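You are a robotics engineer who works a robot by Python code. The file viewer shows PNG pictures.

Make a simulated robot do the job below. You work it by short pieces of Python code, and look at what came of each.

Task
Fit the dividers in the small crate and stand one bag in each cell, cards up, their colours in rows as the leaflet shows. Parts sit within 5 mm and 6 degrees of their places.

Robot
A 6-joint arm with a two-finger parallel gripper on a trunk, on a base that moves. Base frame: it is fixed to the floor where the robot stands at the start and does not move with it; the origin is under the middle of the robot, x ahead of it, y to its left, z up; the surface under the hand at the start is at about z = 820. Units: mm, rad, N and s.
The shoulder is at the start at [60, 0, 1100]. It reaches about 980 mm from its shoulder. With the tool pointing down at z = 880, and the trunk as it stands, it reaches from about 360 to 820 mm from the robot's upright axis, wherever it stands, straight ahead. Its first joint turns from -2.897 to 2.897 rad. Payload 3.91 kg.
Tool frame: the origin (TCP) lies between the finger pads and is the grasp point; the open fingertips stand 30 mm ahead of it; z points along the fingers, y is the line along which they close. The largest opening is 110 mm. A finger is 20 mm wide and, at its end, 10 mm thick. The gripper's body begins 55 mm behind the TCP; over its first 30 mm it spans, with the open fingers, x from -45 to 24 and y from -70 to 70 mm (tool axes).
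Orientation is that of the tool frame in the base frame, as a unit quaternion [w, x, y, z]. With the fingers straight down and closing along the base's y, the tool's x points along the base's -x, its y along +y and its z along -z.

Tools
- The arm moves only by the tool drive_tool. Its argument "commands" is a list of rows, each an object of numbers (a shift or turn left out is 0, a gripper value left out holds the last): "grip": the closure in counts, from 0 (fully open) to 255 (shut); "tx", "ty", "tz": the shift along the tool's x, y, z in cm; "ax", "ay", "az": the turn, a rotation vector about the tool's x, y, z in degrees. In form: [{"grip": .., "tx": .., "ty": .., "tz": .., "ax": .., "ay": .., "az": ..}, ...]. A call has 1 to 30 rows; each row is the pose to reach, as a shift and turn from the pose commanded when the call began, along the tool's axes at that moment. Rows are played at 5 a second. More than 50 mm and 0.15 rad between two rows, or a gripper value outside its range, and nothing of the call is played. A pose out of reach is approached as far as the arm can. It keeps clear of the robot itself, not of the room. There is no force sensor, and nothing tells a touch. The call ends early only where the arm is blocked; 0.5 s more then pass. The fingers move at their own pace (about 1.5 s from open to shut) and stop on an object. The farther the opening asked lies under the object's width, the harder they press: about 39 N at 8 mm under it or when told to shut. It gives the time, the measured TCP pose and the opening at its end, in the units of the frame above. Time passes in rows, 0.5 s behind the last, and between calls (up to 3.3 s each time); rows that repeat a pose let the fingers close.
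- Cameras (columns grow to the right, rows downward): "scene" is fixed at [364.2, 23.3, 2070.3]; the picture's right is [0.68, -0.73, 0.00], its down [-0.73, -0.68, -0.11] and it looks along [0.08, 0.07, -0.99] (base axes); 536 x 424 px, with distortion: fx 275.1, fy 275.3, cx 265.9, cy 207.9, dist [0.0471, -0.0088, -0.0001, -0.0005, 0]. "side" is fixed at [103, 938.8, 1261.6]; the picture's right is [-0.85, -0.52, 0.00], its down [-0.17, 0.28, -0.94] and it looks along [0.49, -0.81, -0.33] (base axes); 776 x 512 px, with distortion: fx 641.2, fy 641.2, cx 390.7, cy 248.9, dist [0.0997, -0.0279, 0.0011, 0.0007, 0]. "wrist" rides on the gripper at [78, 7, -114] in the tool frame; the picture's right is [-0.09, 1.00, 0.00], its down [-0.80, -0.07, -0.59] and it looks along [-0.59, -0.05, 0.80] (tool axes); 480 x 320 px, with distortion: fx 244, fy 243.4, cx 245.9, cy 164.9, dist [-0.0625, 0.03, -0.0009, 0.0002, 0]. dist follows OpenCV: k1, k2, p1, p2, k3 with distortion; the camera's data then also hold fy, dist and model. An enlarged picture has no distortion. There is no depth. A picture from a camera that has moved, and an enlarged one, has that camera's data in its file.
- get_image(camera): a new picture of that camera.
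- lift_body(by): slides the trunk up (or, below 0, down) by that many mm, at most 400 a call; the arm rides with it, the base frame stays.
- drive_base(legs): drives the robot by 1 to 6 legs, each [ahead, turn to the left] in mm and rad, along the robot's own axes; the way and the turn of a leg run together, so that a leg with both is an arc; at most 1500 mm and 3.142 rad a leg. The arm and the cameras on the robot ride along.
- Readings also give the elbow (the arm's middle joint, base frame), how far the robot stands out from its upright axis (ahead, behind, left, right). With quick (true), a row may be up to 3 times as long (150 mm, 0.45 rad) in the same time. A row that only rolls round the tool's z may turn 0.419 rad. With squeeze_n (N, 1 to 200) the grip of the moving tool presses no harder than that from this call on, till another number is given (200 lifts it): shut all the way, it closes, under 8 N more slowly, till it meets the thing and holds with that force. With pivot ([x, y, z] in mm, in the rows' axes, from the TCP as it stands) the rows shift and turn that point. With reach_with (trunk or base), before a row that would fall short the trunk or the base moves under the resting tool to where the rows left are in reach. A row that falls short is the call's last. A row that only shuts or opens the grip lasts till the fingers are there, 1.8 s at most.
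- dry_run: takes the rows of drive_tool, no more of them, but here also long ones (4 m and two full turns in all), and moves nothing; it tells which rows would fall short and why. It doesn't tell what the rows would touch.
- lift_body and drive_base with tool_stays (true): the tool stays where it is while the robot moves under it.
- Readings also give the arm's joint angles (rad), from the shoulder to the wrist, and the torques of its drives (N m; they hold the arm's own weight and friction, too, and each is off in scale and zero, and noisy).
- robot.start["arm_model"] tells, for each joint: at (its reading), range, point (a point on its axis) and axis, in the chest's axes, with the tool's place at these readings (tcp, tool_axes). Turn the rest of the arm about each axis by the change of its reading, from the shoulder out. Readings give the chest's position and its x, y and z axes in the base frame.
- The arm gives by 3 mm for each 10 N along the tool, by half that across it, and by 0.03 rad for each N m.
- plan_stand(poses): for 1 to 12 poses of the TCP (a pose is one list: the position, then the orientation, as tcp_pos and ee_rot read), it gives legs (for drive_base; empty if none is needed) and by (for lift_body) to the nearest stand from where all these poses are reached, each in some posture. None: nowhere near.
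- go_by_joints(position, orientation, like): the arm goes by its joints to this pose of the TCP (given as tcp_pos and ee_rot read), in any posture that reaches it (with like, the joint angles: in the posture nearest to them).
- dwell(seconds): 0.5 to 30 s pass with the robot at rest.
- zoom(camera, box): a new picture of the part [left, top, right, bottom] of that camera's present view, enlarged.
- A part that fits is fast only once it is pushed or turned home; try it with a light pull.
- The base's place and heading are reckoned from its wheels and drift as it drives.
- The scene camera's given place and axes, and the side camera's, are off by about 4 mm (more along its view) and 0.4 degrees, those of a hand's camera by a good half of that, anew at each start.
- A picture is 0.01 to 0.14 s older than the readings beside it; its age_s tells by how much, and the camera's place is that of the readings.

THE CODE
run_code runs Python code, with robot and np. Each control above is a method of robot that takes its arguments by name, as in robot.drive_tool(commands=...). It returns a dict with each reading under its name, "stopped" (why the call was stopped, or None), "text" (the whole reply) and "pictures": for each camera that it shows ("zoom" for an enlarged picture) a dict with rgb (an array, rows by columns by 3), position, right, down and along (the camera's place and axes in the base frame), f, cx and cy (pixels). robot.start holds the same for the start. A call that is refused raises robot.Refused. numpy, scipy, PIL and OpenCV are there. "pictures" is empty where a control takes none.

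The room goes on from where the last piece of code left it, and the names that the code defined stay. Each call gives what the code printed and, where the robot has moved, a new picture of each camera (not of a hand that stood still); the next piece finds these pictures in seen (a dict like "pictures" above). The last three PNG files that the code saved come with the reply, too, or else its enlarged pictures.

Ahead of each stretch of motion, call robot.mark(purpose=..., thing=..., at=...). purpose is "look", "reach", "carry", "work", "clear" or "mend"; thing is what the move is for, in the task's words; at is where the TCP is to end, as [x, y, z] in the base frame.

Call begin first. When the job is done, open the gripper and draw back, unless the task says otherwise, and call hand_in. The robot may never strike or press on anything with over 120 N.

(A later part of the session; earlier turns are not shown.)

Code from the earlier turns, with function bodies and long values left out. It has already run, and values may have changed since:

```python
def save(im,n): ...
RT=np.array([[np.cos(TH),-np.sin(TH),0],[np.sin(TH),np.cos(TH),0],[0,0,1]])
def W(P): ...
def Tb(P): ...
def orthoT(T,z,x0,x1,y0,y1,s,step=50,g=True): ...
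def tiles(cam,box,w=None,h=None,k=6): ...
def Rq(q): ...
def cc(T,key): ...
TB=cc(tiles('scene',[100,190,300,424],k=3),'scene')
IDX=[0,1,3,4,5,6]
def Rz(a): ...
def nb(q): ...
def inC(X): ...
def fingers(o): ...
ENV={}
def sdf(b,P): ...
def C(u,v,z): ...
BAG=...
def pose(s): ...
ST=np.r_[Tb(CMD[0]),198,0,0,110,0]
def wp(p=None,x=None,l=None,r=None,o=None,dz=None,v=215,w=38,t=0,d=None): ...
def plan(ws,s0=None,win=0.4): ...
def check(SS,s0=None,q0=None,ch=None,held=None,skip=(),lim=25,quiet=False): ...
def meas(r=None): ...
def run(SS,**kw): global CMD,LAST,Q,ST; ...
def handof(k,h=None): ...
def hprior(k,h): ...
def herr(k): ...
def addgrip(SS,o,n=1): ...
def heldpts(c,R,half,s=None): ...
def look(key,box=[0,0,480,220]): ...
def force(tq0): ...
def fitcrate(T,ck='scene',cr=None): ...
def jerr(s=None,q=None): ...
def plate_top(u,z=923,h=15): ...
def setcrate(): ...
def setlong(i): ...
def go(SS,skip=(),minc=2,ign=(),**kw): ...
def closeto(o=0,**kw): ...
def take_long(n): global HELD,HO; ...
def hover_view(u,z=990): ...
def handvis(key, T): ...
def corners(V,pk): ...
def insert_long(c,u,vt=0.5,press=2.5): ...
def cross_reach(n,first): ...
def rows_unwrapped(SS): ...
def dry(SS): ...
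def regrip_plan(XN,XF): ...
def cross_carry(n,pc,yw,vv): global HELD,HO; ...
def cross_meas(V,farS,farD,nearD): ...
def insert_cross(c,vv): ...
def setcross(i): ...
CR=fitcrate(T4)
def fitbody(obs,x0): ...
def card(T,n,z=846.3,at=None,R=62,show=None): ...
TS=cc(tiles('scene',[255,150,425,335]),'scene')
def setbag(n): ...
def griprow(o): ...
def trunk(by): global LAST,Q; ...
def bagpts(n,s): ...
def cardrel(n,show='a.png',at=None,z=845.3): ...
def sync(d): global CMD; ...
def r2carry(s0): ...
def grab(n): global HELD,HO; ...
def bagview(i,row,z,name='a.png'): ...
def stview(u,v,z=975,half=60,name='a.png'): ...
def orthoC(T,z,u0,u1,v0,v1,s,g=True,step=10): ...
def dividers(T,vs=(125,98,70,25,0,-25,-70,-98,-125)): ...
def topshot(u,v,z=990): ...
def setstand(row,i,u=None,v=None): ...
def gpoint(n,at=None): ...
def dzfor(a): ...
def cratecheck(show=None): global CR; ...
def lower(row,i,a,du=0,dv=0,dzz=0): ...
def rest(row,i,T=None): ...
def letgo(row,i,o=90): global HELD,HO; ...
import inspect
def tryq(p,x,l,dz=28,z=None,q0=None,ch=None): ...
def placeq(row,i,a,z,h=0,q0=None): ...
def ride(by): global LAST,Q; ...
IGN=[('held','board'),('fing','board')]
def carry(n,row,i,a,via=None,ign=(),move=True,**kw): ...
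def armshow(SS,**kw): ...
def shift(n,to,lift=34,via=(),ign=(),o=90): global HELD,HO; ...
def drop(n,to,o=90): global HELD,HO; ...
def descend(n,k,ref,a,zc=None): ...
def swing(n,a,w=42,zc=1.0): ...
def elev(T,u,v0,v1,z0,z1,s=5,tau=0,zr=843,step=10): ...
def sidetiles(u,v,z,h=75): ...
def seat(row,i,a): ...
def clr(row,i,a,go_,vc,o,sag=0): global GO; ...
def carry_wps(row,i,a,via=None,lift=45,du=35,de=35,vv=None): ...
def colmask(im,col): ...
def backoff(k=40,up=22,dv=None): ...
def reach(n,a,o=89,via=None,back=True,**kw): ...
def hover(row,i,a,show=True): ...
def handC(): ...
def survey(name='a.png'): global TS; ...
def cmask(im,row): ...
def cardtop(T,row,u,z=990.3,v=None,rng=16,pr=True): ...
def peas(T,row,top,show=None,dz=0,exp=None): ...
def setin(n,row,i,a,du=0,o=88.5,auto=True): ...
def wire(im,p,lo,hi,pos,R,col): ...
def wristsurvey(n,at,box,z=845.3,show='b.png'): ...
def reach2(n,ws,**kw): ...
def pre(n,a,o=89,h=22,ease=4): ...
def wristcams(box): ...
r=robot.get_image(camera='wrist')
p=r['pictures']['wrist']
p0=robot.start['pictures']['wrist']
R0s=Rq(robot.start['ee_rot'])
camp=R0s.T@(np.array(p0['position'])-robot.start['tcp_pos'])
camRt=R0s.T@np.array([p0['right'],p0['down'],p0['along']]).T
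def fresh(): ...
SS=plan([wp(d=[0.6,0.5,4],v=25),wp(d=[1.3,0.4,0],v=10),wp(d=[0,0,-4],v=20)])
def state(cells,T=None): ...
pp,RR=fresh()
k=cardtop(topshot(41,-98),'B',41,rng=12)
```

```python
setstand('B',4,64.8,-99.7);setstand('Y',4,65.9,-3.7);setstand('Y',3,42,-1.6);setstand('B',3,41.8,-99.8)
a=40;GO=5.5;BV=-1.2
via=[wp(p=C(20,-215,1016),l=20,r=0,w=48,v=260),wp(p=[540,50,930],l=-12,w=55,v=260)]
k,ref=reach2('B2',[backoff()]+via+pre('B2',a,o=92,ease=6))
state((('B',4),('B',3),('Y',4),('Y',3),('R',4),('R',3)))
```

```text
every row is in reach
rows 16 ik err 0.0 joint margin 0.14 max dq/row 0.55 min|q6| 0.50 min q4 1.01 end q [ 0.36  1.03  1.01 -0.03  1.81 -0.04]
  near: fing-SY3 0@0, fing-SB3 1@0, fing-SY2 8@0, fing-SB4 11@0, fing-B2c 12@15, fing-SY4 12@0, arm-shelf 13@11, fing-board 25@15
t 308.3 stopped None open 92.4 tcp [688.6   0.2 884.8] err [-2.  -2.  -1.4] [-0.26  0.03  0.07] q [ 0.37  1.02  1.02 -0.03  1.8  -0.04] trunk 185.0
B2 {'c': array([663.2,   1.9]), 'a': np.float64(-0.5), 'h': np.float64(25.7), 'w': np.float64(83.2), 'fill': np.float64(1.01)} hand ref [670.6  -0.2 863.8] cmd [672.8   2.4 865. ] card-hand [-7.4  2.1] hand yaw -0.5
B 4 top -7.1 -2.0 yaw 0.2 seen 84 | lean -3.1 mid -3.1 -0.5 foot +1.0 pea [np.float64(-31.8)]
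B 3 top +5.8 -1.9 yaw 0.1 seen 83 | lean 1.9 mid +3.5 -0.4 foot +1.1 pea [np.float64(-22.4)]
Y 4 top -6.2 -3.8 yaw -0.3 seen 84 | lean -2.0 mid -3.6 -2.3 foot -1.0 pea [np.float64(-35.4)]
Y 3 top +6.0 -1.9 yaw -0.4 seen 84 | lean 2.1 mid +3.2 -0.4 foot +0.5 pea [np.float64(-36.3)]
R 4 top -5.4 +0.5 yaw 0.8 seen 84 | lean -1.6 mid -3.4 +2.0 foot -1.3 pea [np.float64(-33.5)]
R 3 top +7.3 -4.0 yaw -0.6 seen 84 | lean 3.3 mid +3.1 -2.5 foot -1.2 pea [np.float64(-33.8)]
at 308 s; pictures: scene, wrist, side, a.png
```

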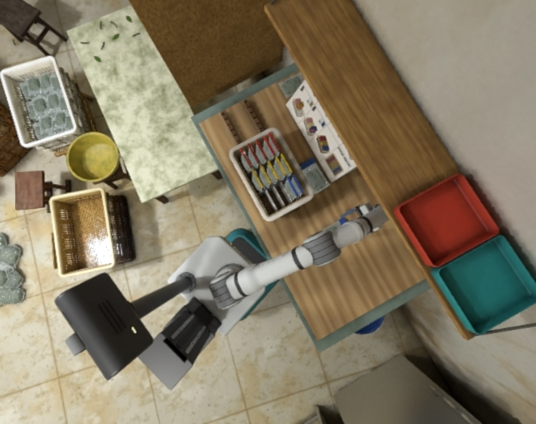

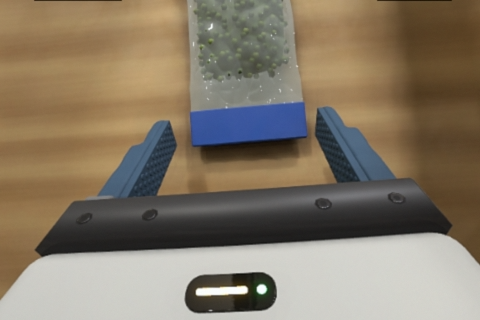

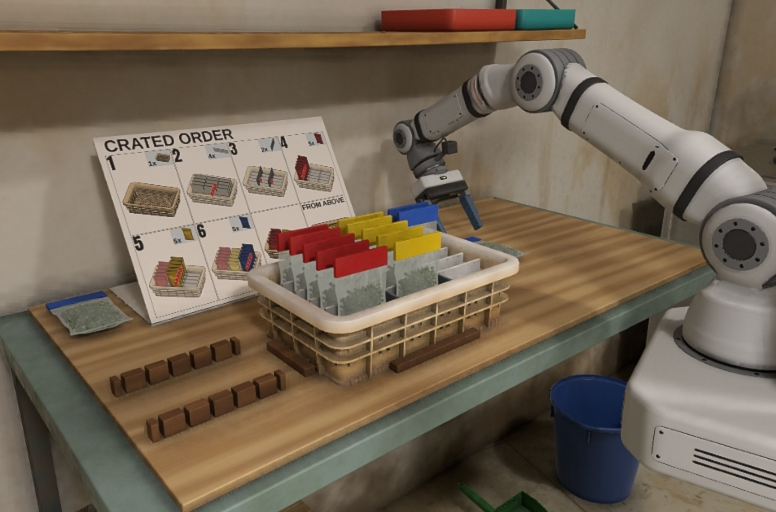

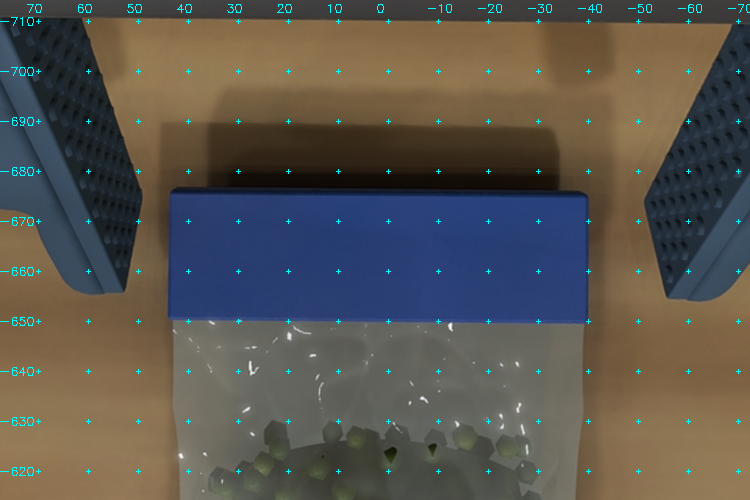

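```python
descend('B2',k,ref,40,zc=1.0);grab('B2')
DV=-0.3
via=[wp(p=[530,20,945],l=-16,v=235,w=41)]
kw=dict(lift=32,de=32,vv=-240,du=40)
SS=plan(carry_wps('B',2,40,via,**kw));qs,b,e=check(SS[2:],s0=SS[1]);print(qs[:,1].min())
assert min(v[0] for v in b.values())>6
carry('B2','B',2,40,via,**kw)
du=hover('B',2,40)
```

```text
rows 4 ik err 0.0 joint margin 0.21 max dq/row 0.02 min|q6| 1.76 min q4 1.01 end q [ 0.36  1.04  1.03 -0.03  1.76 -0.03]
  near: fing-B2c 3@3, fing-board 4@3, fing-table 15@3
t 309.5 stopped None open 92.4 tcp [686.6   0.8 865.2] err [-1.  -2.5 -0. ] [-0.26  0.03  0.07] q [ 0.36  1.04  1.03 -0.03  1.76 -0.04] trunk 185.0
t 310.5 stopped None open 83.2 tcp [686.5   1.3 864.9] err [-1.1 -2.  -0.3] [-0.26  0.03  0.07] q [ 0.36  1.04  1.03 -0.03  1.76 -0.03] trunk 185.0
rows 14 ik err 0.0 joint margin 0.23 max dq/row 0.40 min|q6| 0.65 min q4 1.28 end q [-0.53 -0.17  2.34 -1.16  0.67  1.71]
  near: held-SY2 10@13, held-rimR 13@13, held-X0 13@13, held-SY1 18@13, held-D2 18@13, held-D1 19@13, held-SB3 23@13, arm-shelf 30@2
-0.22577662156168873
every row is in reach
rows 16 ik err 0.0 joint margin 0.23 max dq/row 0.40 min|q6| 0.65 min q4 1.03 end q [-0.53 -0.17  2.34 -1.16  0.67  1.71]
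  near: held-board 3@0, fing-board 7@0, held-SY2 10@15, held-rimR 13@15, held-X0 13@15, held-table 14@0, held-SY1 18@15, fing-table 18@0, held-D2 18@15, held-D1 19@15, held-SB3 23@15, arm-shelf 30@4
t 314.3 stopped None open 83.2 tcp [ 463.9  258.3 1091.2] err [-3.5 -1.  -2.1] [0.26 0.21 0.23] q [-0.53 -0.18  2.35 -1.16  0.66  1.71] trunk 185.0
want u 3.6 hand [   0.3  -99.  1073.3]
at 314 s; pictures: scene, wrist, side, a.png
```

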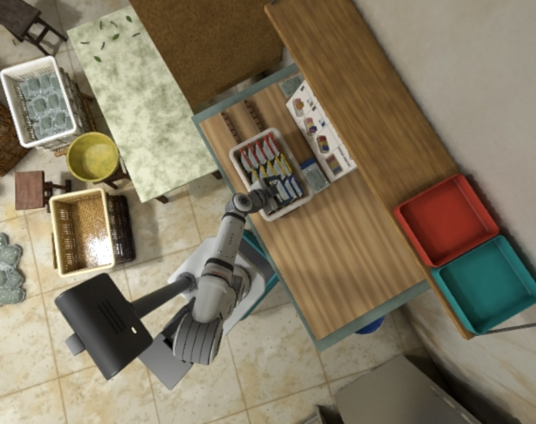

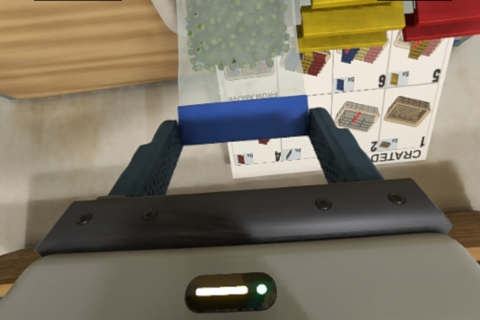

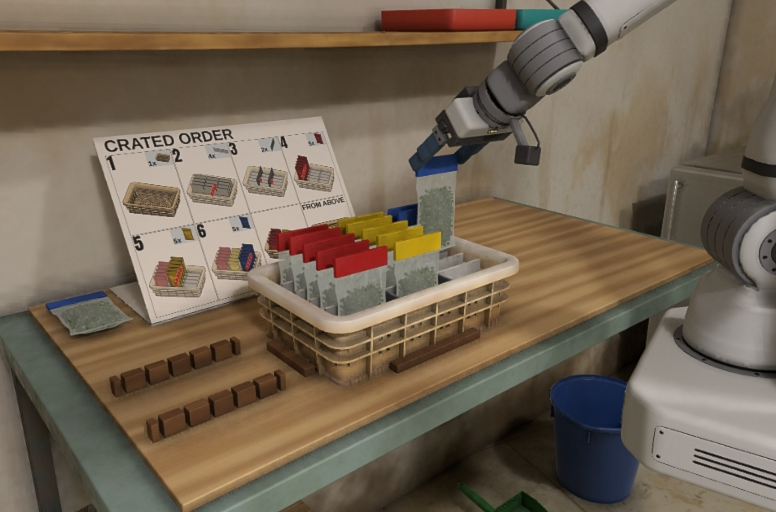

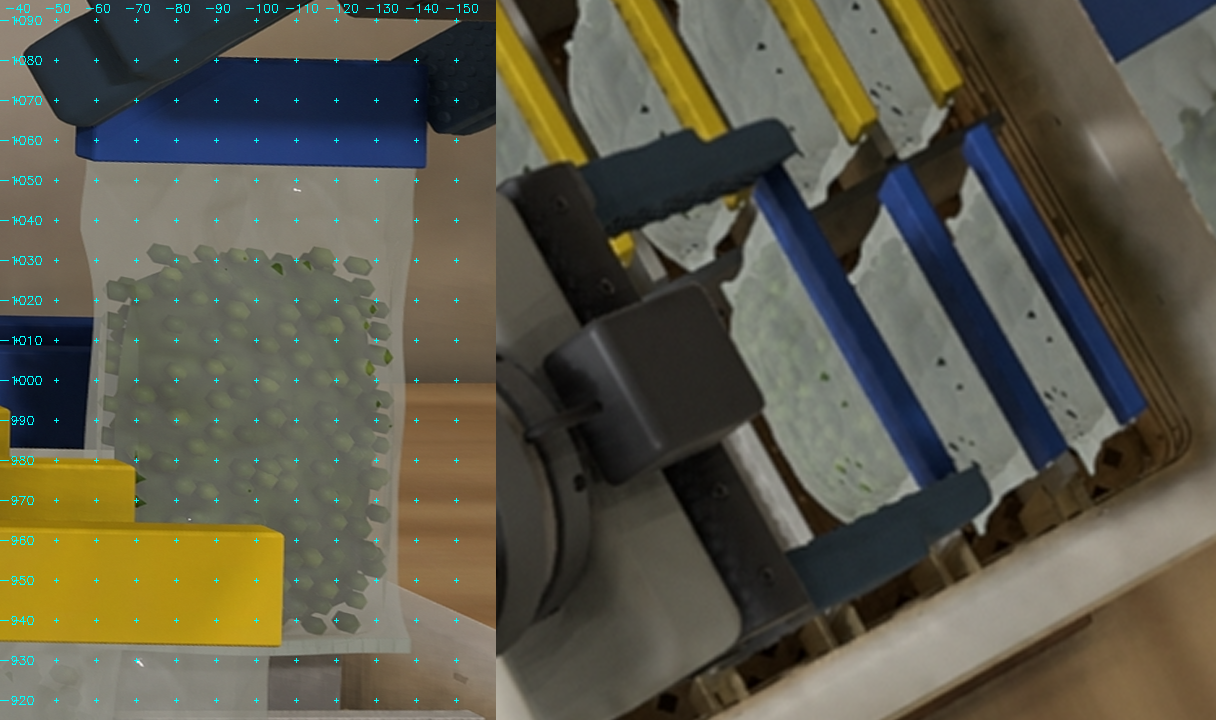

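```python
z=handC()[2]+12.3-GO;kk=cardtop(topshot(3,-98,z),'B',3,z=z,rng=12)
du=float(np.clip(0.4*(3.8-kk[0]),-1,1.2));print('du',du)
DV=-0.6
setin('B2','B',2,40,du=du)
state((('Y',2),('Y',1),('B',3)))
```

```text
B card top u 0.1 v -107.5 yaw 0.5 seen 74
du 1.2
rows 9 ik err 0.0 joint margin 0.10 max dq/row 0.10 min|q6| 0.60 min q4 2.34 end q [-0.52  0.    2.47 -1.58  0.6   2.22]
  near: held-D2 -2@6, fing-SY2 3@6, held-X0 4@1, held-D1 4@2, fing-SY1 7@8, held-board 10@8, held-SY2 10@0, held-rimR 11@7, held-SY1 18@0, held-SB3 19@7, held-table 21@8, fing-SB3 23@7, held-SY3 23@7, fing-SY3 23@8
t 316.4 stopped None open 83.2 tcp [ 470.8  256.5 1001.7] err [-0.2 -2.   0.7] [ 0.   -0.19  0.09] q [-0.51 -0.    2.47 -1.59  0.59  2.22] trunk 185.0
force [9.  3.1 2.7] want top u 6.2
B card top u 6.2 v -106.4 yaw 0.7 seen 77
[   7.3 -100.8  983.9] {'peas': [[np.float64(4.6), np.float64(-100.3), np.float64(-37.787257709129165), np.float64(-29.9)]], 'lean': np.float64(1.9), 'mid_u': np.float64(3.8), 'foot_u': np.float64(1.4), 'roll': np.float64(-0.6), 'mid_v': np.float64(-100.1)}
t 317.0 stopped None open 88.9 tcp [472.5 255.6 999.7] err [ 1.6 -2.9 -1.3] [ 0.   -0.19  0.09] q [-0.51  0.    2.48 -1.6   0.59  2.24] trunk 185.0
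B 2 top +6.1 -3.8 yaw 0.7 seen 82 | lean 1.9 mid +3.8 -2.3 foot +1.4 pea [np.float64(-29.6)]
hand [   9.1 -101.7  981.9]
Y 2 top +6.6 -1.9 yaw -0.1 seen 83 | lean 2.3 mid +3.7 -0.4 foot +0.8 pea [np.float64(-37.4)]
Y 1 top +7.0 -1.3 yaw 0.1 seen 76 | lean 2.4 mid +3.9 +0.2 foot +0.7 pea [np.float64(-33.3)]
B 3 top +5.9 -1.3 yaw -0.2 seen 84 | lean 1.9 mid +3.5 +0.2 foot +1.1 pea [np.float64(-35.0)]
at 317 s; pictures: scene, wrist, side, a.png
```

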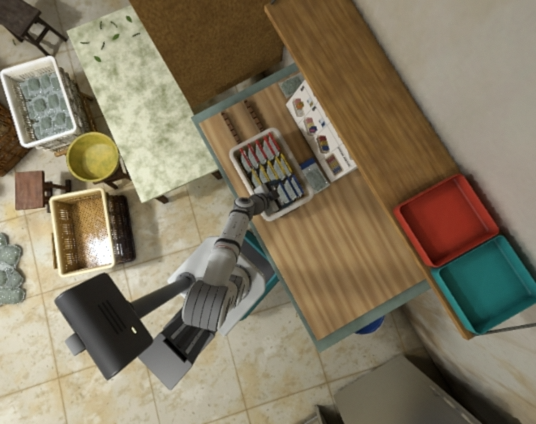

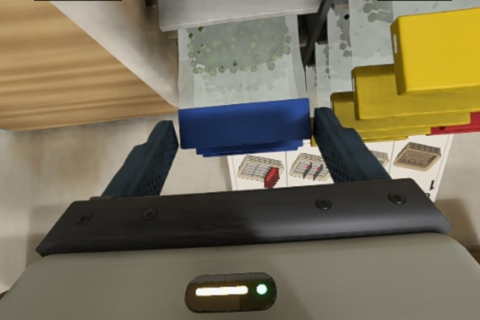

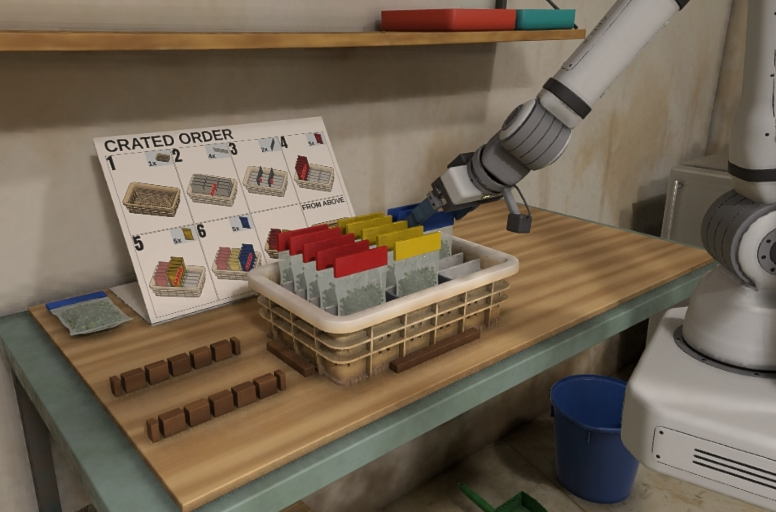

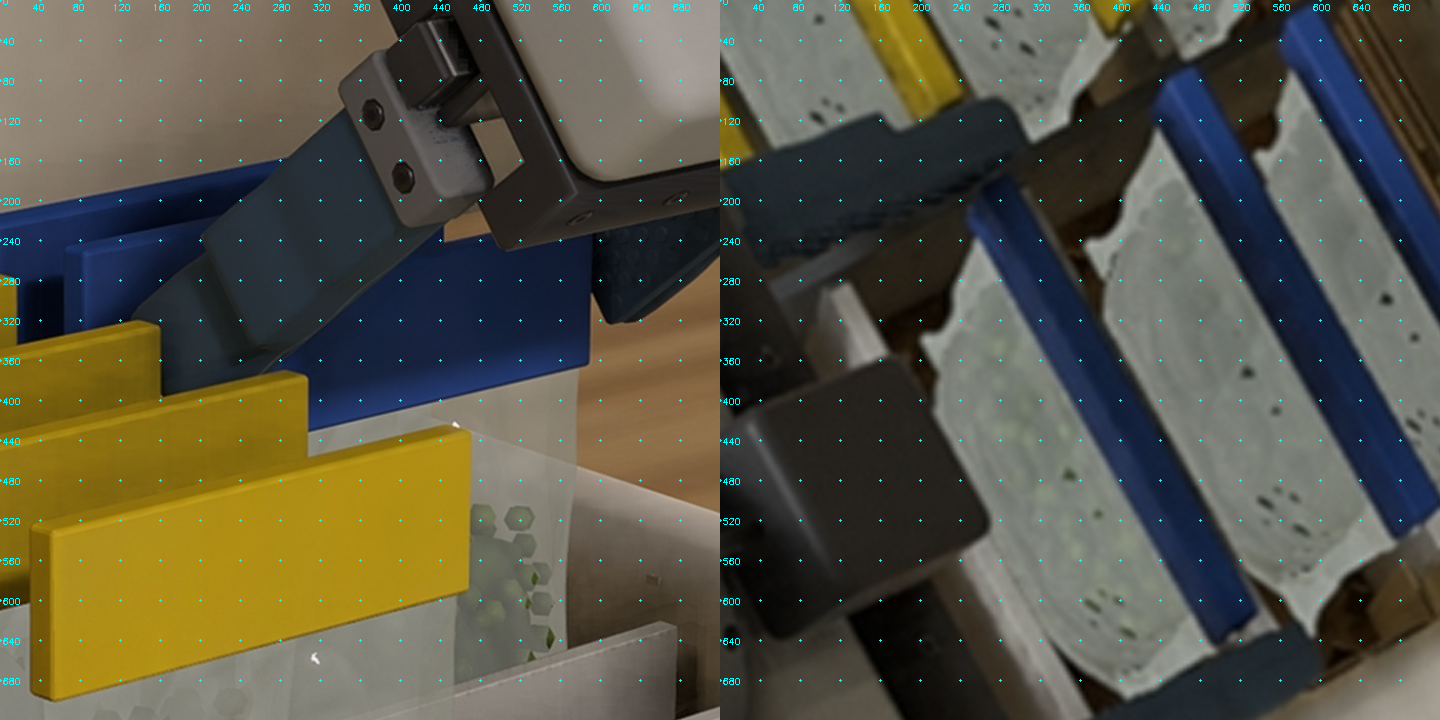

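```python
Tc_=cc(tiles('scene',[280,130,360,215]),'scene')
a_=orthoT(Tc_,928,550,730,160,300,4.5,10);b_=orthoT(Tc_,846,550,730,160,360,4.5,10)
save(np.hstack([np.asarray(a_),np.asarray(b_)]),'a.png')
for n_ in('rimF','rimR','board','table'): print(n_,ENV[n_][:2])
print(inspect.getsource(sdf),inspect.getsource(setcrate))
```

```text
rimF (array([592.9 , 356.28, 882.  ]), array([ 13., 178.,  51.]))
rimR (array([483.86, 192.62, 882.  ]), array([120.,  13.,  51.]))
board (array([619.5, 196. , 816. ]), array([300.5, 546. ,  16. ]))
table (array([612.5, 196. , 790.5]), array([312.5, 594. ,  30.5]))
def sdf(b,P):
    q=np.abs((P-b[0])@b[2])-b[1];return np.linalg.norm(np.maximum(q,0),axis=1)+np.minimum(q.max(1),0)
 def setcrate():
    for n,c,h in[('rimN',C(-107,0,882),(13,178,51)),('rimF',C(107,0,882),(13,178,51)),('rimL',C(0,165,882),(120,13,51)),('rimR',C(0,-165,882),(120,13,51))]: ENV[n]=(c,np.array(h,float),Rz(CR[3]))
at 317 s; pictures: a.png
```

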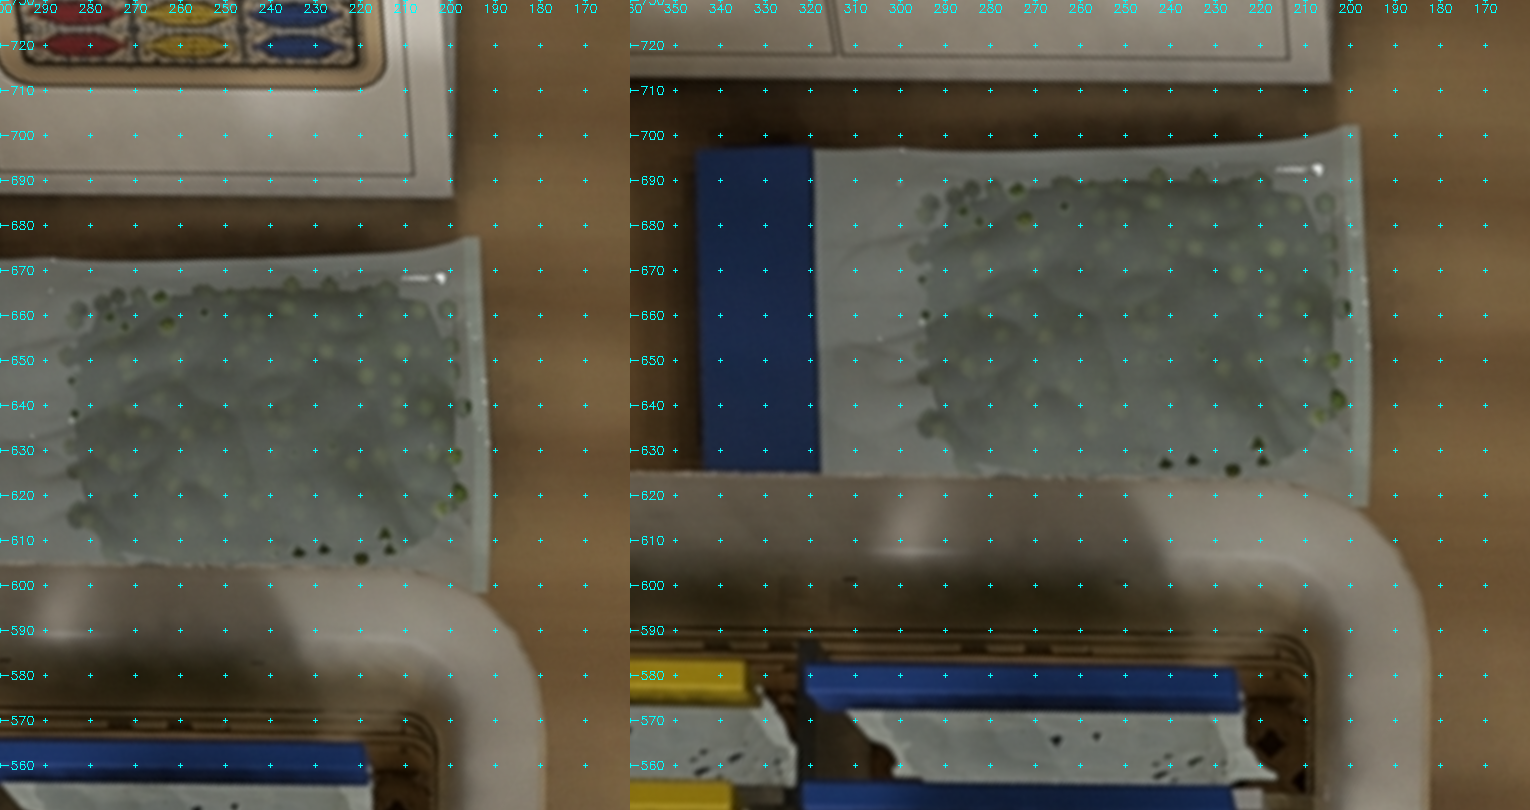

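```python
BAG['B4']=(655.8,331.8,91.6);setbag('B4');setstand('B',2,6.1,-100.8)
ENV['leaflet']=(np.array([788.,414.5,965.]),ENV['leaflet'][1]+[0,1.5,0],ENV['leaflet'][2])
print(ENV['leaflet'][0]-ENV['leaflet'][2]@[2,0,151])
# crate: lip and (narrower) wall, square-cornered
for n_ in('rimF','rimR'): ENV.pop(n_)
ENV['rimF']=(C(107,0,922),np.array([13,178,11.]),Rz(CR[3]));ENV['rimR']=(C(0,-165,922),np.array([120,13,11.]),Rz(CR[3]))
ENV['wallF']=(C(101,0,872),np.array([10,170,40.]),Rz(CR[3]));ENV['wallR']=(C(0,-160,872),np.array([111,10,40.]),Rz(CR[3]))
ENV['stopF']=(np.array([601,357,840.]),np.array([9,90,8.]),np.eye(3))
F4=np.array([658.2,214.5,846.4]);BV=0.6
ws=[backoff(),wp(p=C(40,-235,1014),x=205,l=34,r=0,w=48,v=240),wp(p=[650,135,925],x=262,l=40,w=48,v=240),wp(p=F4+[0,-26,38],x=271.6,l=45,o=90,dz=dzfor(45),v=170,w=40),wp(p=F4+[0,-6,22],v=90)]
SS=plan(ws);qs,b,e=check(SS);dry(SS);check(SS[2:],s0=SS[1],q0=qs[1]);print(qs[:,IDX].round(2))
S2=plan([wp(p=F4,v=55)],s0=SS[-1]);q2,_,_=check(S2,s0=SS[-1],q0=qs[-1])
```

```text
[714.53 414.5  833.06]
rows 17 ik err 0.0 joint margin 0.08 max dq/row 1.09 min|q6| 0.22 min q4 1.76 end q [ 0.3   0.67  1.76  0.98  1.01 -2.26]
  near: fing-SB2 0@0, fing-rimF 1@16, fing-rimR 1@16, fing-SY2 1@0, fing-wallF 4@15, fing-wallR 4@15, fing-B4 4@16, fing-SY1 8@0, fing-leaflet 14@16, body-rimR 17@16, body-rimF 17@16, fing-SB3 25@0
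every row is in reach
rows 15 ik err 0.0 joint margin 0.08 max dq/row 1.09 min|q6| 0.22 min q4 1.76 end q [ 0.3   0.67  1.76  0.98  1.01 -2.26]
  near: fing-rimF 1@14, fing-rimR 1@14, fing-wallF 4@13, fing-wallR 4@13, fing-B4 4@14, fing-leaflet 14@14, body-rimR 17@14, body-rimF 17@14, fing-SY1 20@0, fing-SB2 21@3
[[-0.53 -0.02  2.47 -1.54  0.6   2.18]
 [-0.56 -0.07  2.46 -1.44  0.63  2.08]
 [-0.52 -0.15  2.47 -1.33  0.58  1.91]
 [-0.35 -0.22  2.49 -1.17  0.39  1.55]
 [-0.09 -0.23  2.47 -0.43  0.22  0.54]
 [ 0.13 -0.18  2.41  0.41  0.3  -0.55]
 [ 0.25 -0.1   2.36  0.7   0.41 -1.05]
 [ 0.31  0.    2.3   0.89  0.5  -1.42]
 [ 0.35  0.11  2.23  0.97  0.6  -1.67]
 [ 0.38  0.22  2.14  0.98  0.71 -1.85]
 [ 0.4   0.33  2.03  0.96  0.82 -1.97]
 [ 0.41  0.44  1.91  0.92  0.92 -2.06]
 [ 0.39  0.53  1.83  0.91  0.99 -2.14]
 [ 0.36  0.6   1.78  0.93  1.03 -2.21]
 [ 0.33  0.65  1.76  0.96  1.03 -2.25]
 [ 0.31  0.67  1.76  0.98  1.02 -2.26]
 [ 0.3   0.67  1.76  0.98  1.01 -2.26]]
rows 5 ik err 0.0 joint margin 0.70 max dq/row 0.01 min|q6| 0.99 min q4 1.76 end q [ 0.29  0.71  1.76  1.01  0.99 -2.3 ]
  near: fing-rimF 2@0, fing-rimR 2@0, fing-B4 2@1, fing-leaflet 3@4, fing-wallF 4@4, fing-wallR 4@4, fing-board 6@4, body-rimR 6@4, body-rimF 6@4, fing-table 17@4, body-wallF 19@4, body-wallR 19@4
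at 317 s; pictures: scene, wrist, side
```

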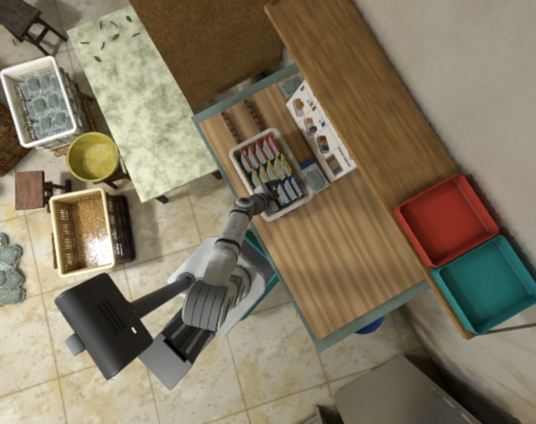

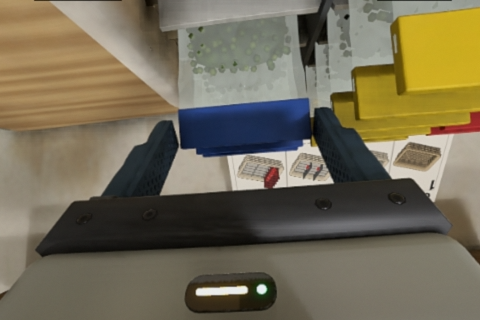

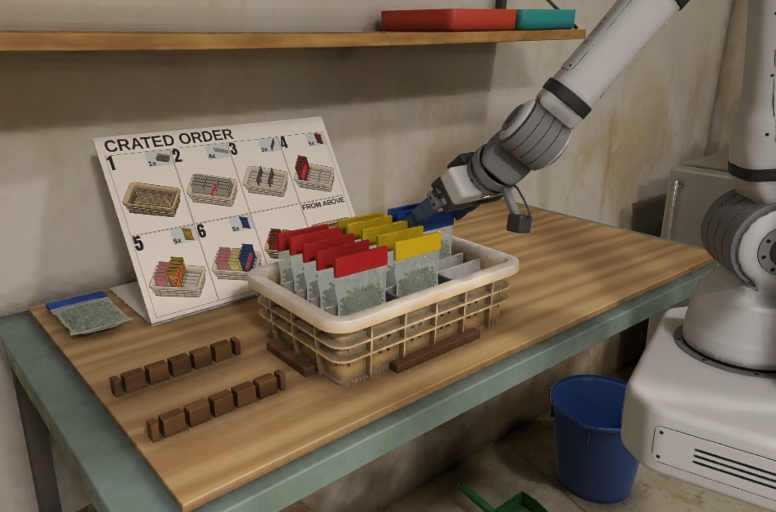

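```python
ws=[backoff(),wp(p=C(40,-225,1014),x=182,l=17,r=0,w=48,v=240),wp(p=[640,112,930],x=245,l=28,w=52,v=220),wp(p=F4+[0.5,-42,42],x=271.6,l=45,o=90,dz=dzfor(45),v=170,w=50),wp(p=F4+[0,-15,24],v=90)]
SS=plan(ws);qs,b,e=check(SS);assert dry(SS);q_,b2,_=check(SS[2:],s0=SS[1],q0=qs[1]);print(np.abs(np.diff(qs,axis=0)).max(1).round(2))
S2=plan([wp(p=F4,v=55)],s0=SS[-1]);q2,_,_=check(S2,s0=SS[-1],q0=qs[-1])
assert np.abs(np.diff(qs,axis=0)).max()<0.62 and min(v[0] for v in b2.values())>4
robot.mark(purpose='reach',thing='blue bag',at=W(pose(S2[-1])[0]).tolist())
go(SS,quick=True,minc=-1)
TB=wristcams([105,0,385,200]);save(orthoT(TB,846.4,590,730,150,360,5,10),'a.png')
print(meas()[0]+meas()[1][:,2]*ST[7],ST[:3]);state((('B',2),('Y',2)))
```

```text
rows 19 ik err 0.0 joint margin 0.10 max dq/row 0.58 min|q6| 0.53 min q4 1.75 end q [ 0.32  0.67  1.76  0.97  1.03 -2.27]
  near: fing-SB2 0@0, fing-SY2 1@0, fing-wallF 4@18, fing-wallR 4@18, fing-rimR 5@18, fing-rimF 5@18, fing-SY1 8@0, fing-B4 10@18, fing-leaflet 16@18, fing-SB3 25@0
every row is in reach
rows 17 ik err 0.0 joint margin 0.12 max dq/row 0.58 min|q6| 0.53 min q4 1.75 end q [ 0.32  0.67  1.76  0.97  1.03 -2.27]
  near: fing-wallF 4@16, fing-wallR 4@16, fing-rimR 5@16, fing-rimF 5@16, fing-B4 10@16, fing-leaflet 16@16, fing-SY1 20@0, fing-SB2 22@3
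[0.11 0.21 0.41 0.58 0.43 0.29 0.31 0.35 0.37 0.34 0.28 0.24 0.22 0.18 0.1  0.04 0.02 0.01]
rows 5 ik err 0.0 joint margin 0.70 max dq/row 0.01 min|q6| 0.99 min q4 1.76 end q [ 0.29  0.71  1.76  1.01  0.99 -2.3 ]
  near: fing-B4 2@2, fing-leaflet 3@4, fing-wallF 4@4, fing-wallR 4@4, fing-rimR 6@0, fing-rimF 6@0, fing-board 6@4, body-rimR 6@4, body-rimF 6@4, fing-table 17@4, body-wallF 19@4, body-wallR 19@4
Traceback (most recent call last):
  File "code161", line 4, in <module>
    assert np.abs(np.diff(qs,axis=0)).max()<0.62 and min(v[0] for v in b2.values())>4
           ^^^^^^^^^^^^^^^^^^^^^^^^^^^^^^^^^^^^^^^^^^^^^^^^^^^^^^^^^^^^^^^^^^^^^^^^^^
AssertionError
at 317 s; pictures: scene, wrist, side
```

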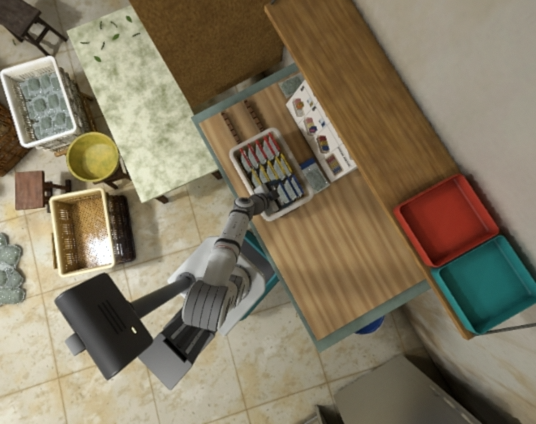

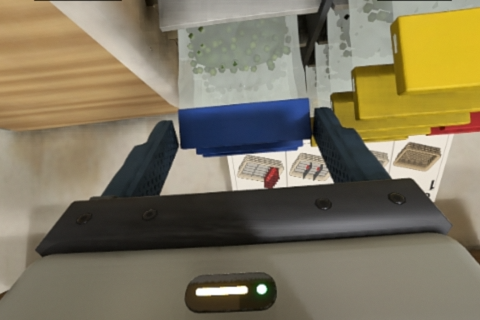

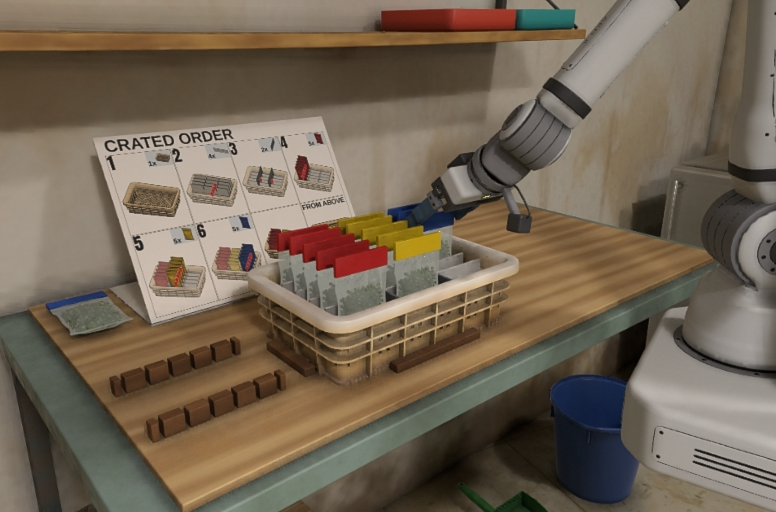

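```python
robot.mark(purpose='reach',thing='blue bag',at=W(pose(S2[-1])[0]).tolist())
go(SS,quick=True,minc=-1)
TB=wristcams([105,0,385,200]);save(orthoT(TB,846.4,590,730,150,360,5,10),'a.png')
print(meas()[0]+meas()[1][:,2]*ST[7],ST[:3]);state((('B',2),('Y',2)))
```

```text
rows 19 ik err 0.0 joint margin 0.10 max dq/row 0.58 min|q6| 0.53 min q4 1.75 end q [ 0.32  0.67  1.76  0.97  1.03 -2.27]
  near: fing-SB2 0@0, fing-SY2 1@0, fing-wallF 4@18, fing-wallR 4@18, fing-rimR 5@18, fing-rimF 5@18, fing-SY1 8@0, fing-B4 10@18, fing-leaflet 16@18, fing-SB3 25@0
t 321.0 stopped None open 88.9 tcp [658.6 177.9 888.2] err [-0.2 -1.5 -2.3] [-0.25  0.11  0.09] q [ 0.32  0.67  1.75  0.97  1.02 -2.27] trunk 185.0
[657.92 197.9  868.03] [658.2 199.5 870.4]
B 2 top +6.1 -2.7 yaw 0.6 seen 83 | lean 1.9 mid +3.8 -1.2 foot +1.4 pea [np.float64(-22.3)]
Y 2 top +6.6 -2.0 yaw 0.0 seen 84 | lean 2.3 mid +3.7 -0.5 foot +0.7 pea [np.float64(-35.4)]
at 321 s; pictures: scene, wrist, side, a.png
```

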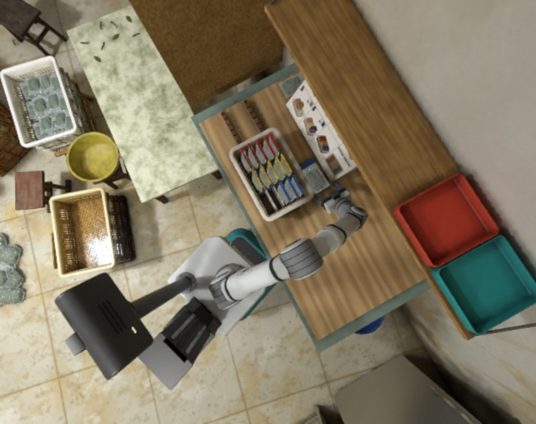

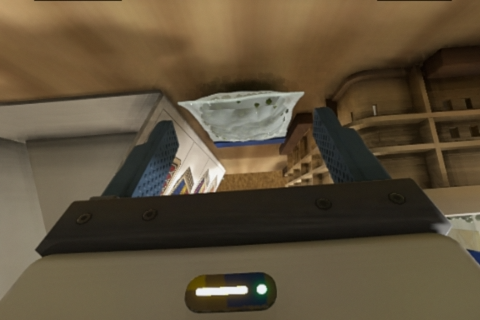

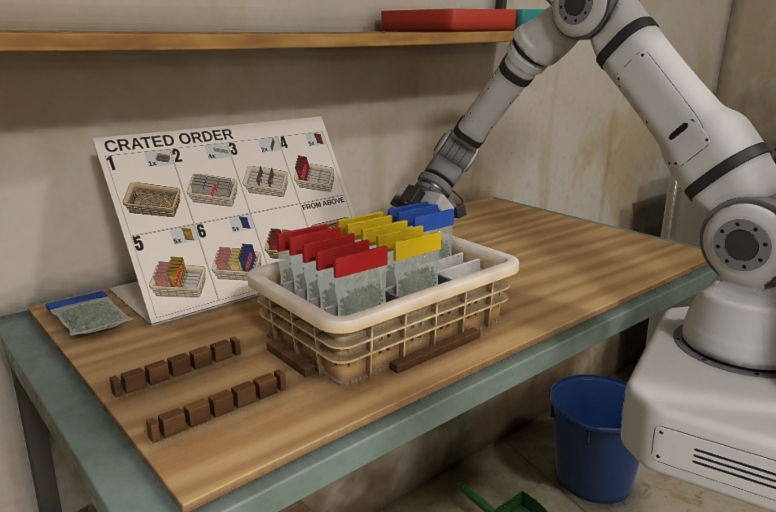

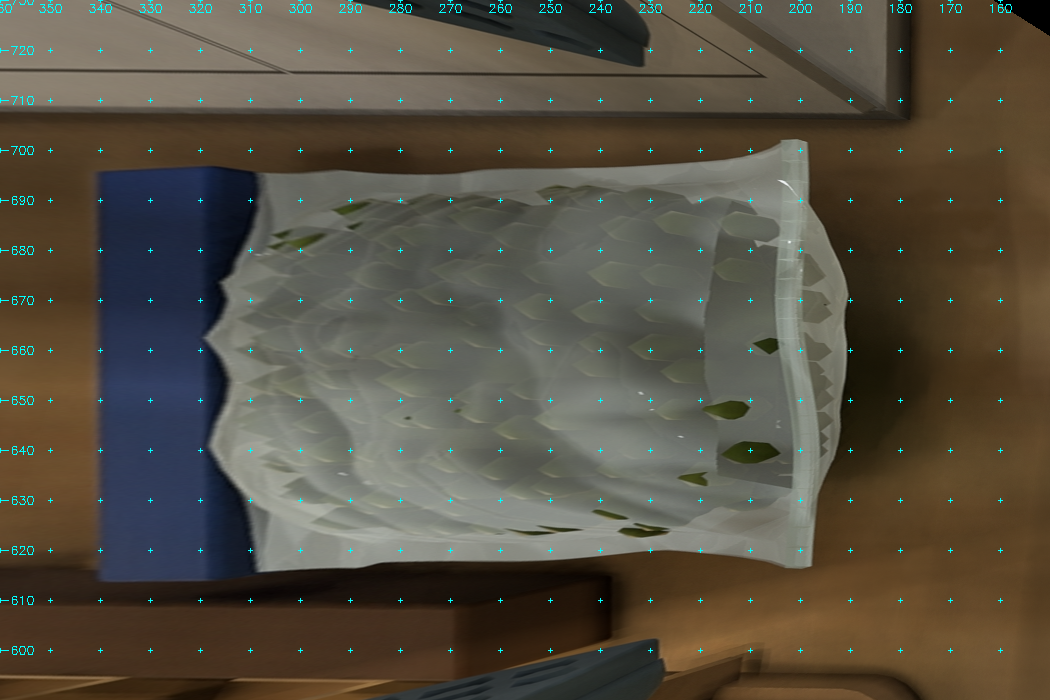

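```python
F4=np.array([659.1,215.5,847.4])
SS=plan([wp(p=F4+[0,-6,13],v=60),wp(p=F4,v=50)]);go(SS,minc=0.5)
assert meas()[0][2]-pose(ST)[0][2]<1.5
r=closeto(0,squeeze_n=25)
```

```text
rows 5 ik err 0.0 joint margin 0.71 max dq/row 0.01 min|q6| 0.99 min q4 1.75 end q [ 0.29  0.71  1.76  1.01  0.99 -2.3 ]
  near: fing-B4 3@2, fing-leaflet 3@4, fing-wallF 4@0, fing-wallR 4@0, fing-rimR 5@1, fing-rimF 5@1, body-rimR 6@4, body-rimF 6@4, fing-board 7@4, fing-table 18@4, body-wallR 18@4, body-wallF 18@4
t 322.3 stopped None open 89.3 tcp [660.9 194.2 865.8] err [ 1.3 -1.2 -1.7] [-0.34  0.05 -0.01] q [ 0.29  0.72  1.75  1.01  0.99 -2.3 ] trunk 185.0
t 323.1 stopped None open 83.6 tcp [661.  194.2 865.6] err [ 1.4 -1.2 -1.9] [-0.07 -0.01  0.04] q [ 0.29  0.72  1.75  1.01  0.99 -2.3 ] trunk 185.0
at 323 s; pictures: scene, wrist, side
```

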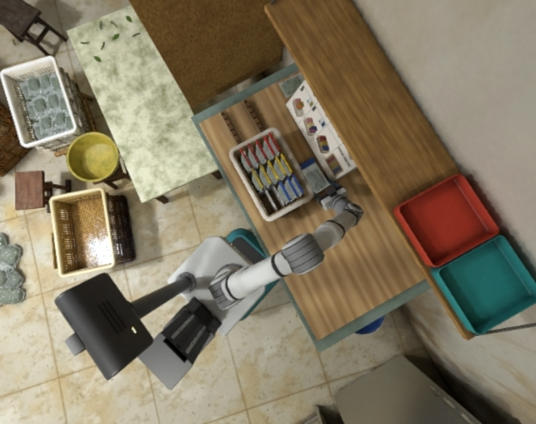

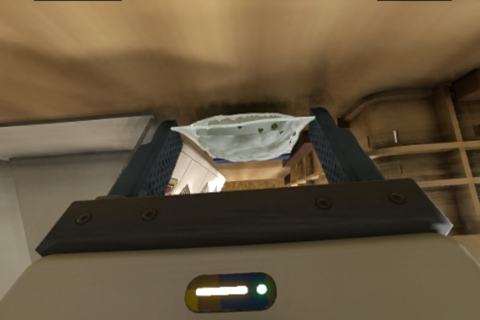

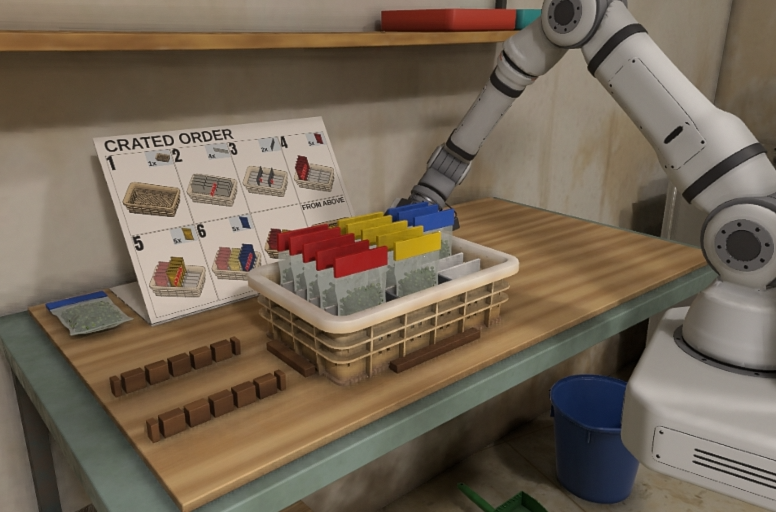

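```python
HELD=bagpts('B4',ST);HO=83.6;del ENV['B4'],ENV['B4c']
d=np.array([np.cos(np.radians(271.6)),np.sin(np.radians(271.6)),0])
p0=ST[:3].copy();p0[0]-=0.5
SS=plan([wp(p=p0+d*10+[0,0,4],v=50),wp(p=p0+d*165+[0,0,4],v=130),wp(p=p0+d*295+[0,0,4],v=170),wp(p=p0+d*305+[0,0,0],v=50)])
assert dry(SS)
robot.mark(purpose='carry',thing='blue bag',at=W(pose(SS[-1])[0]).tolist())
go(SS,minc=1,ign=IGN)
survey('b.png');k=card(TS,'B4',z=845.3,at=(664,27,91.6));print(k['c'],k['a'],k['w'],k['h'])
```

```text
every row is in reach
rows 14 ik err 0.0 joint margin 0.59 max dq/row 0.06 min|q6| 0.99 min q4 1.44 end q [ 0.79  0.86  1.44  0.68  1.35 -2.41]
  near: held-board -0@13, held-stopF 3@0, fing-leaflet 6@0, body-rimR 7@0, body-rimF 7@0, fing-board 7@13, fing-rimR 8@0, fing-rimF 8@0, fing-wallF 8@0, fing-wallR 8@0, held-table 11@13, held-leaflet 14@0, held-wallF 17@0, fing-table 18@13, body-wallR 20@0, body-wallF 20@0, held-wallR 21@1
t 326.3 stopped None open 83.6 tcp [ 668.2 -110.9  865.5] err [ 0.5 -1.5 -2. ] [-0.16  0.05  0.06] q [ 0.79  0.87  1.44  0.68  1.35 -2.41] trunk 185.0

[662.4  27.3] 91.6 83.9 25.0
at 326 s; pictures: scene, wrist, side, b.png
```

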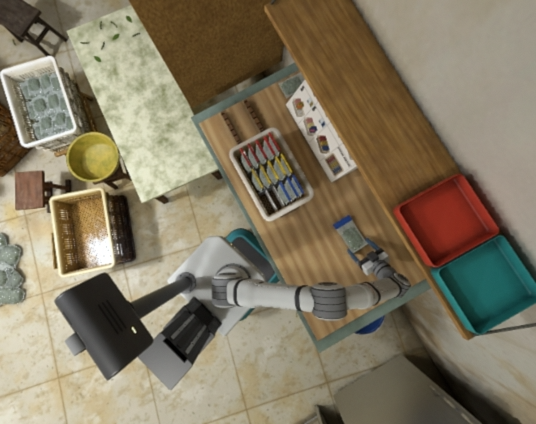

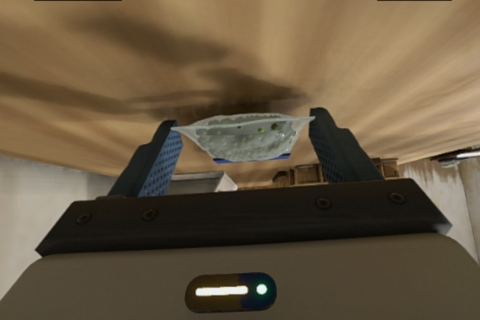

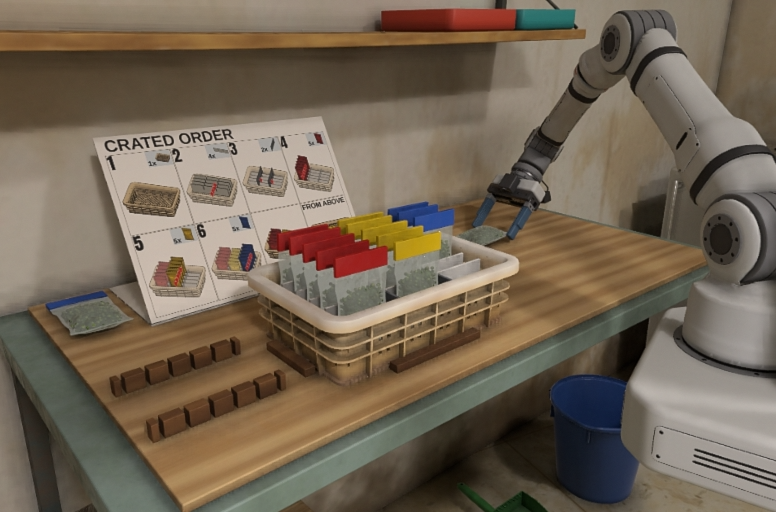

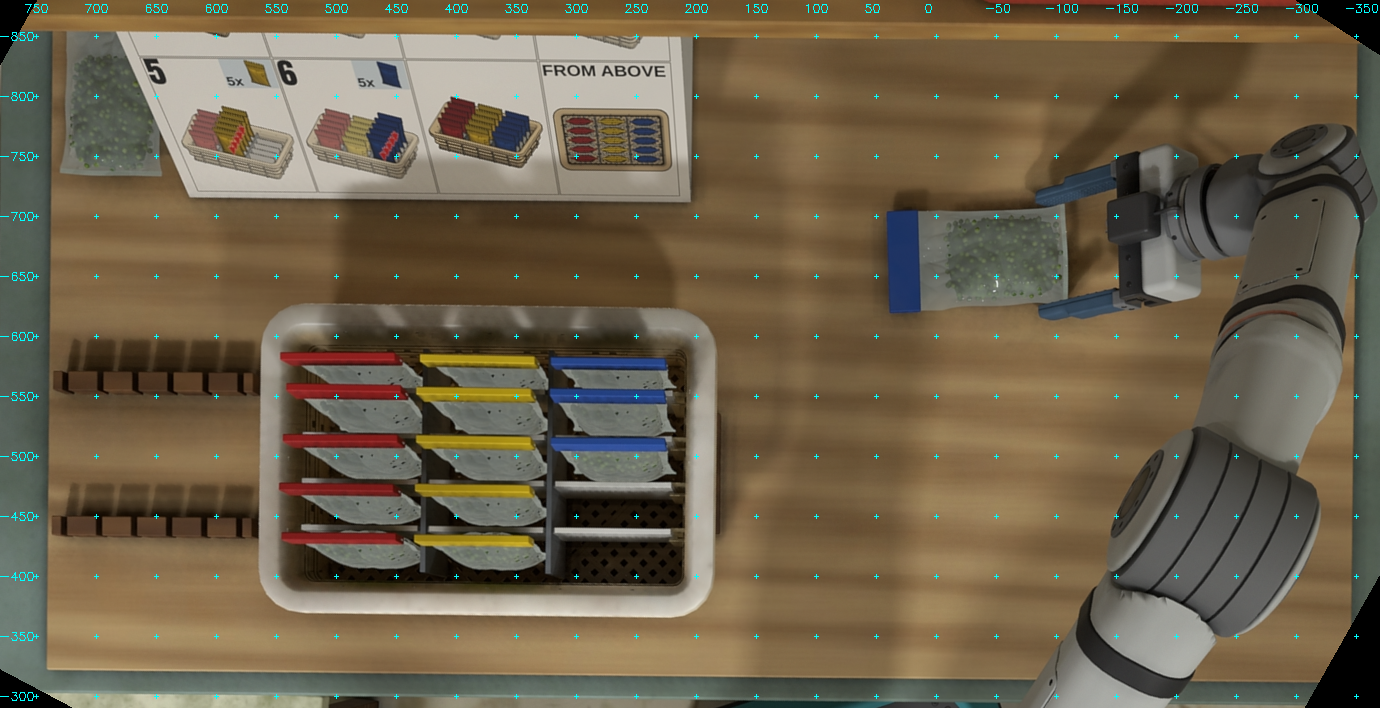

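```python
robot.mark(purpose='reach',thing='blue bag',at=W([662,55,864]).tolist())
closeto(100,squeeze_n=200);HELD=None;HO=None
T=tiles('scene',[310,195,400,275]);k=card(cc(T,'scene'),'B4',z=845.3,at=(663,27,91.6));print(k['c'],k['a'],k['w'],k['h'])
BAG['B4']=(k['c'][0]+0.5,k['c'][1]+1.0,k['a']);setbag('B4')
GO=5.0;a=45;G=gpoint('B4');print(placeq('B',1,a,1000)[0].round(2))
p0=ST[:3].copy();mid=(p0+G)/2
SS=plan([wp(p=p0+(G-p0)*0.15+[0,0,14],l=36,w=40),wp(p=p0+(G-p0)*0.9+[0,0,14],x=180+k['a'],l=-37,w=52),wp(p=G+[0,0,1.2],l=-a,dz=dzfor(a),v=50,w=30)])
assert dry(SS);go(SS,minc=2,quick=True)
k,ref=cardrel('B4')
```

```text
t 327.1 stopped None open 100.7 tcp [ 667.2 -109.4  866.8] err [-0.5  0.1 -0.7] [-0.16  0.05  0.06] q [ 0.79  0.86  1.44  0.68  1.35 -2.41] trunk 185.0
[662.4  27. ] 91.6 83.8 25.0
[-0.59 -0.06  0.    2.48  4.97  0.62 -4.27]
every row is in reach
rows 13 ik err 0.0 joint margin 0.60 max dq/row 0.25 min|q6| 0.83 min q4 1.46 end q [ 0.03  0.75  1.69 -0.85  1.13 -0.76]
  near: fing-board 4@12, fing-B4 7@0, fing-B4c 8@10, fing-table 15@12, arm-rimR 32@12, arm-rimF 32@12
t 330.1 stopped None open 100.7 tcp [660.7  51.7 863.3] err [-1.5 -1.4 -1. ] [ 0.26 -0.17 -0.06] q [ 0.03  0.75  1.7  -0.86  1.13 -0.75] trunk 185.0
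B4 {'c': array([662.5,  26.6]), 'a': np.float64(91.8), 'h': np.float64(26.1), 'w': np.float64(83.6), 'fill': np.float64(1.01)} hand ref [661.8  32.  843.1] cmd [662.8  33.  844.2] card-hand [ 0.7 -5.4] hand yaw -88.4
at 330 s; pictures: scene, wrist, side, a.png
```

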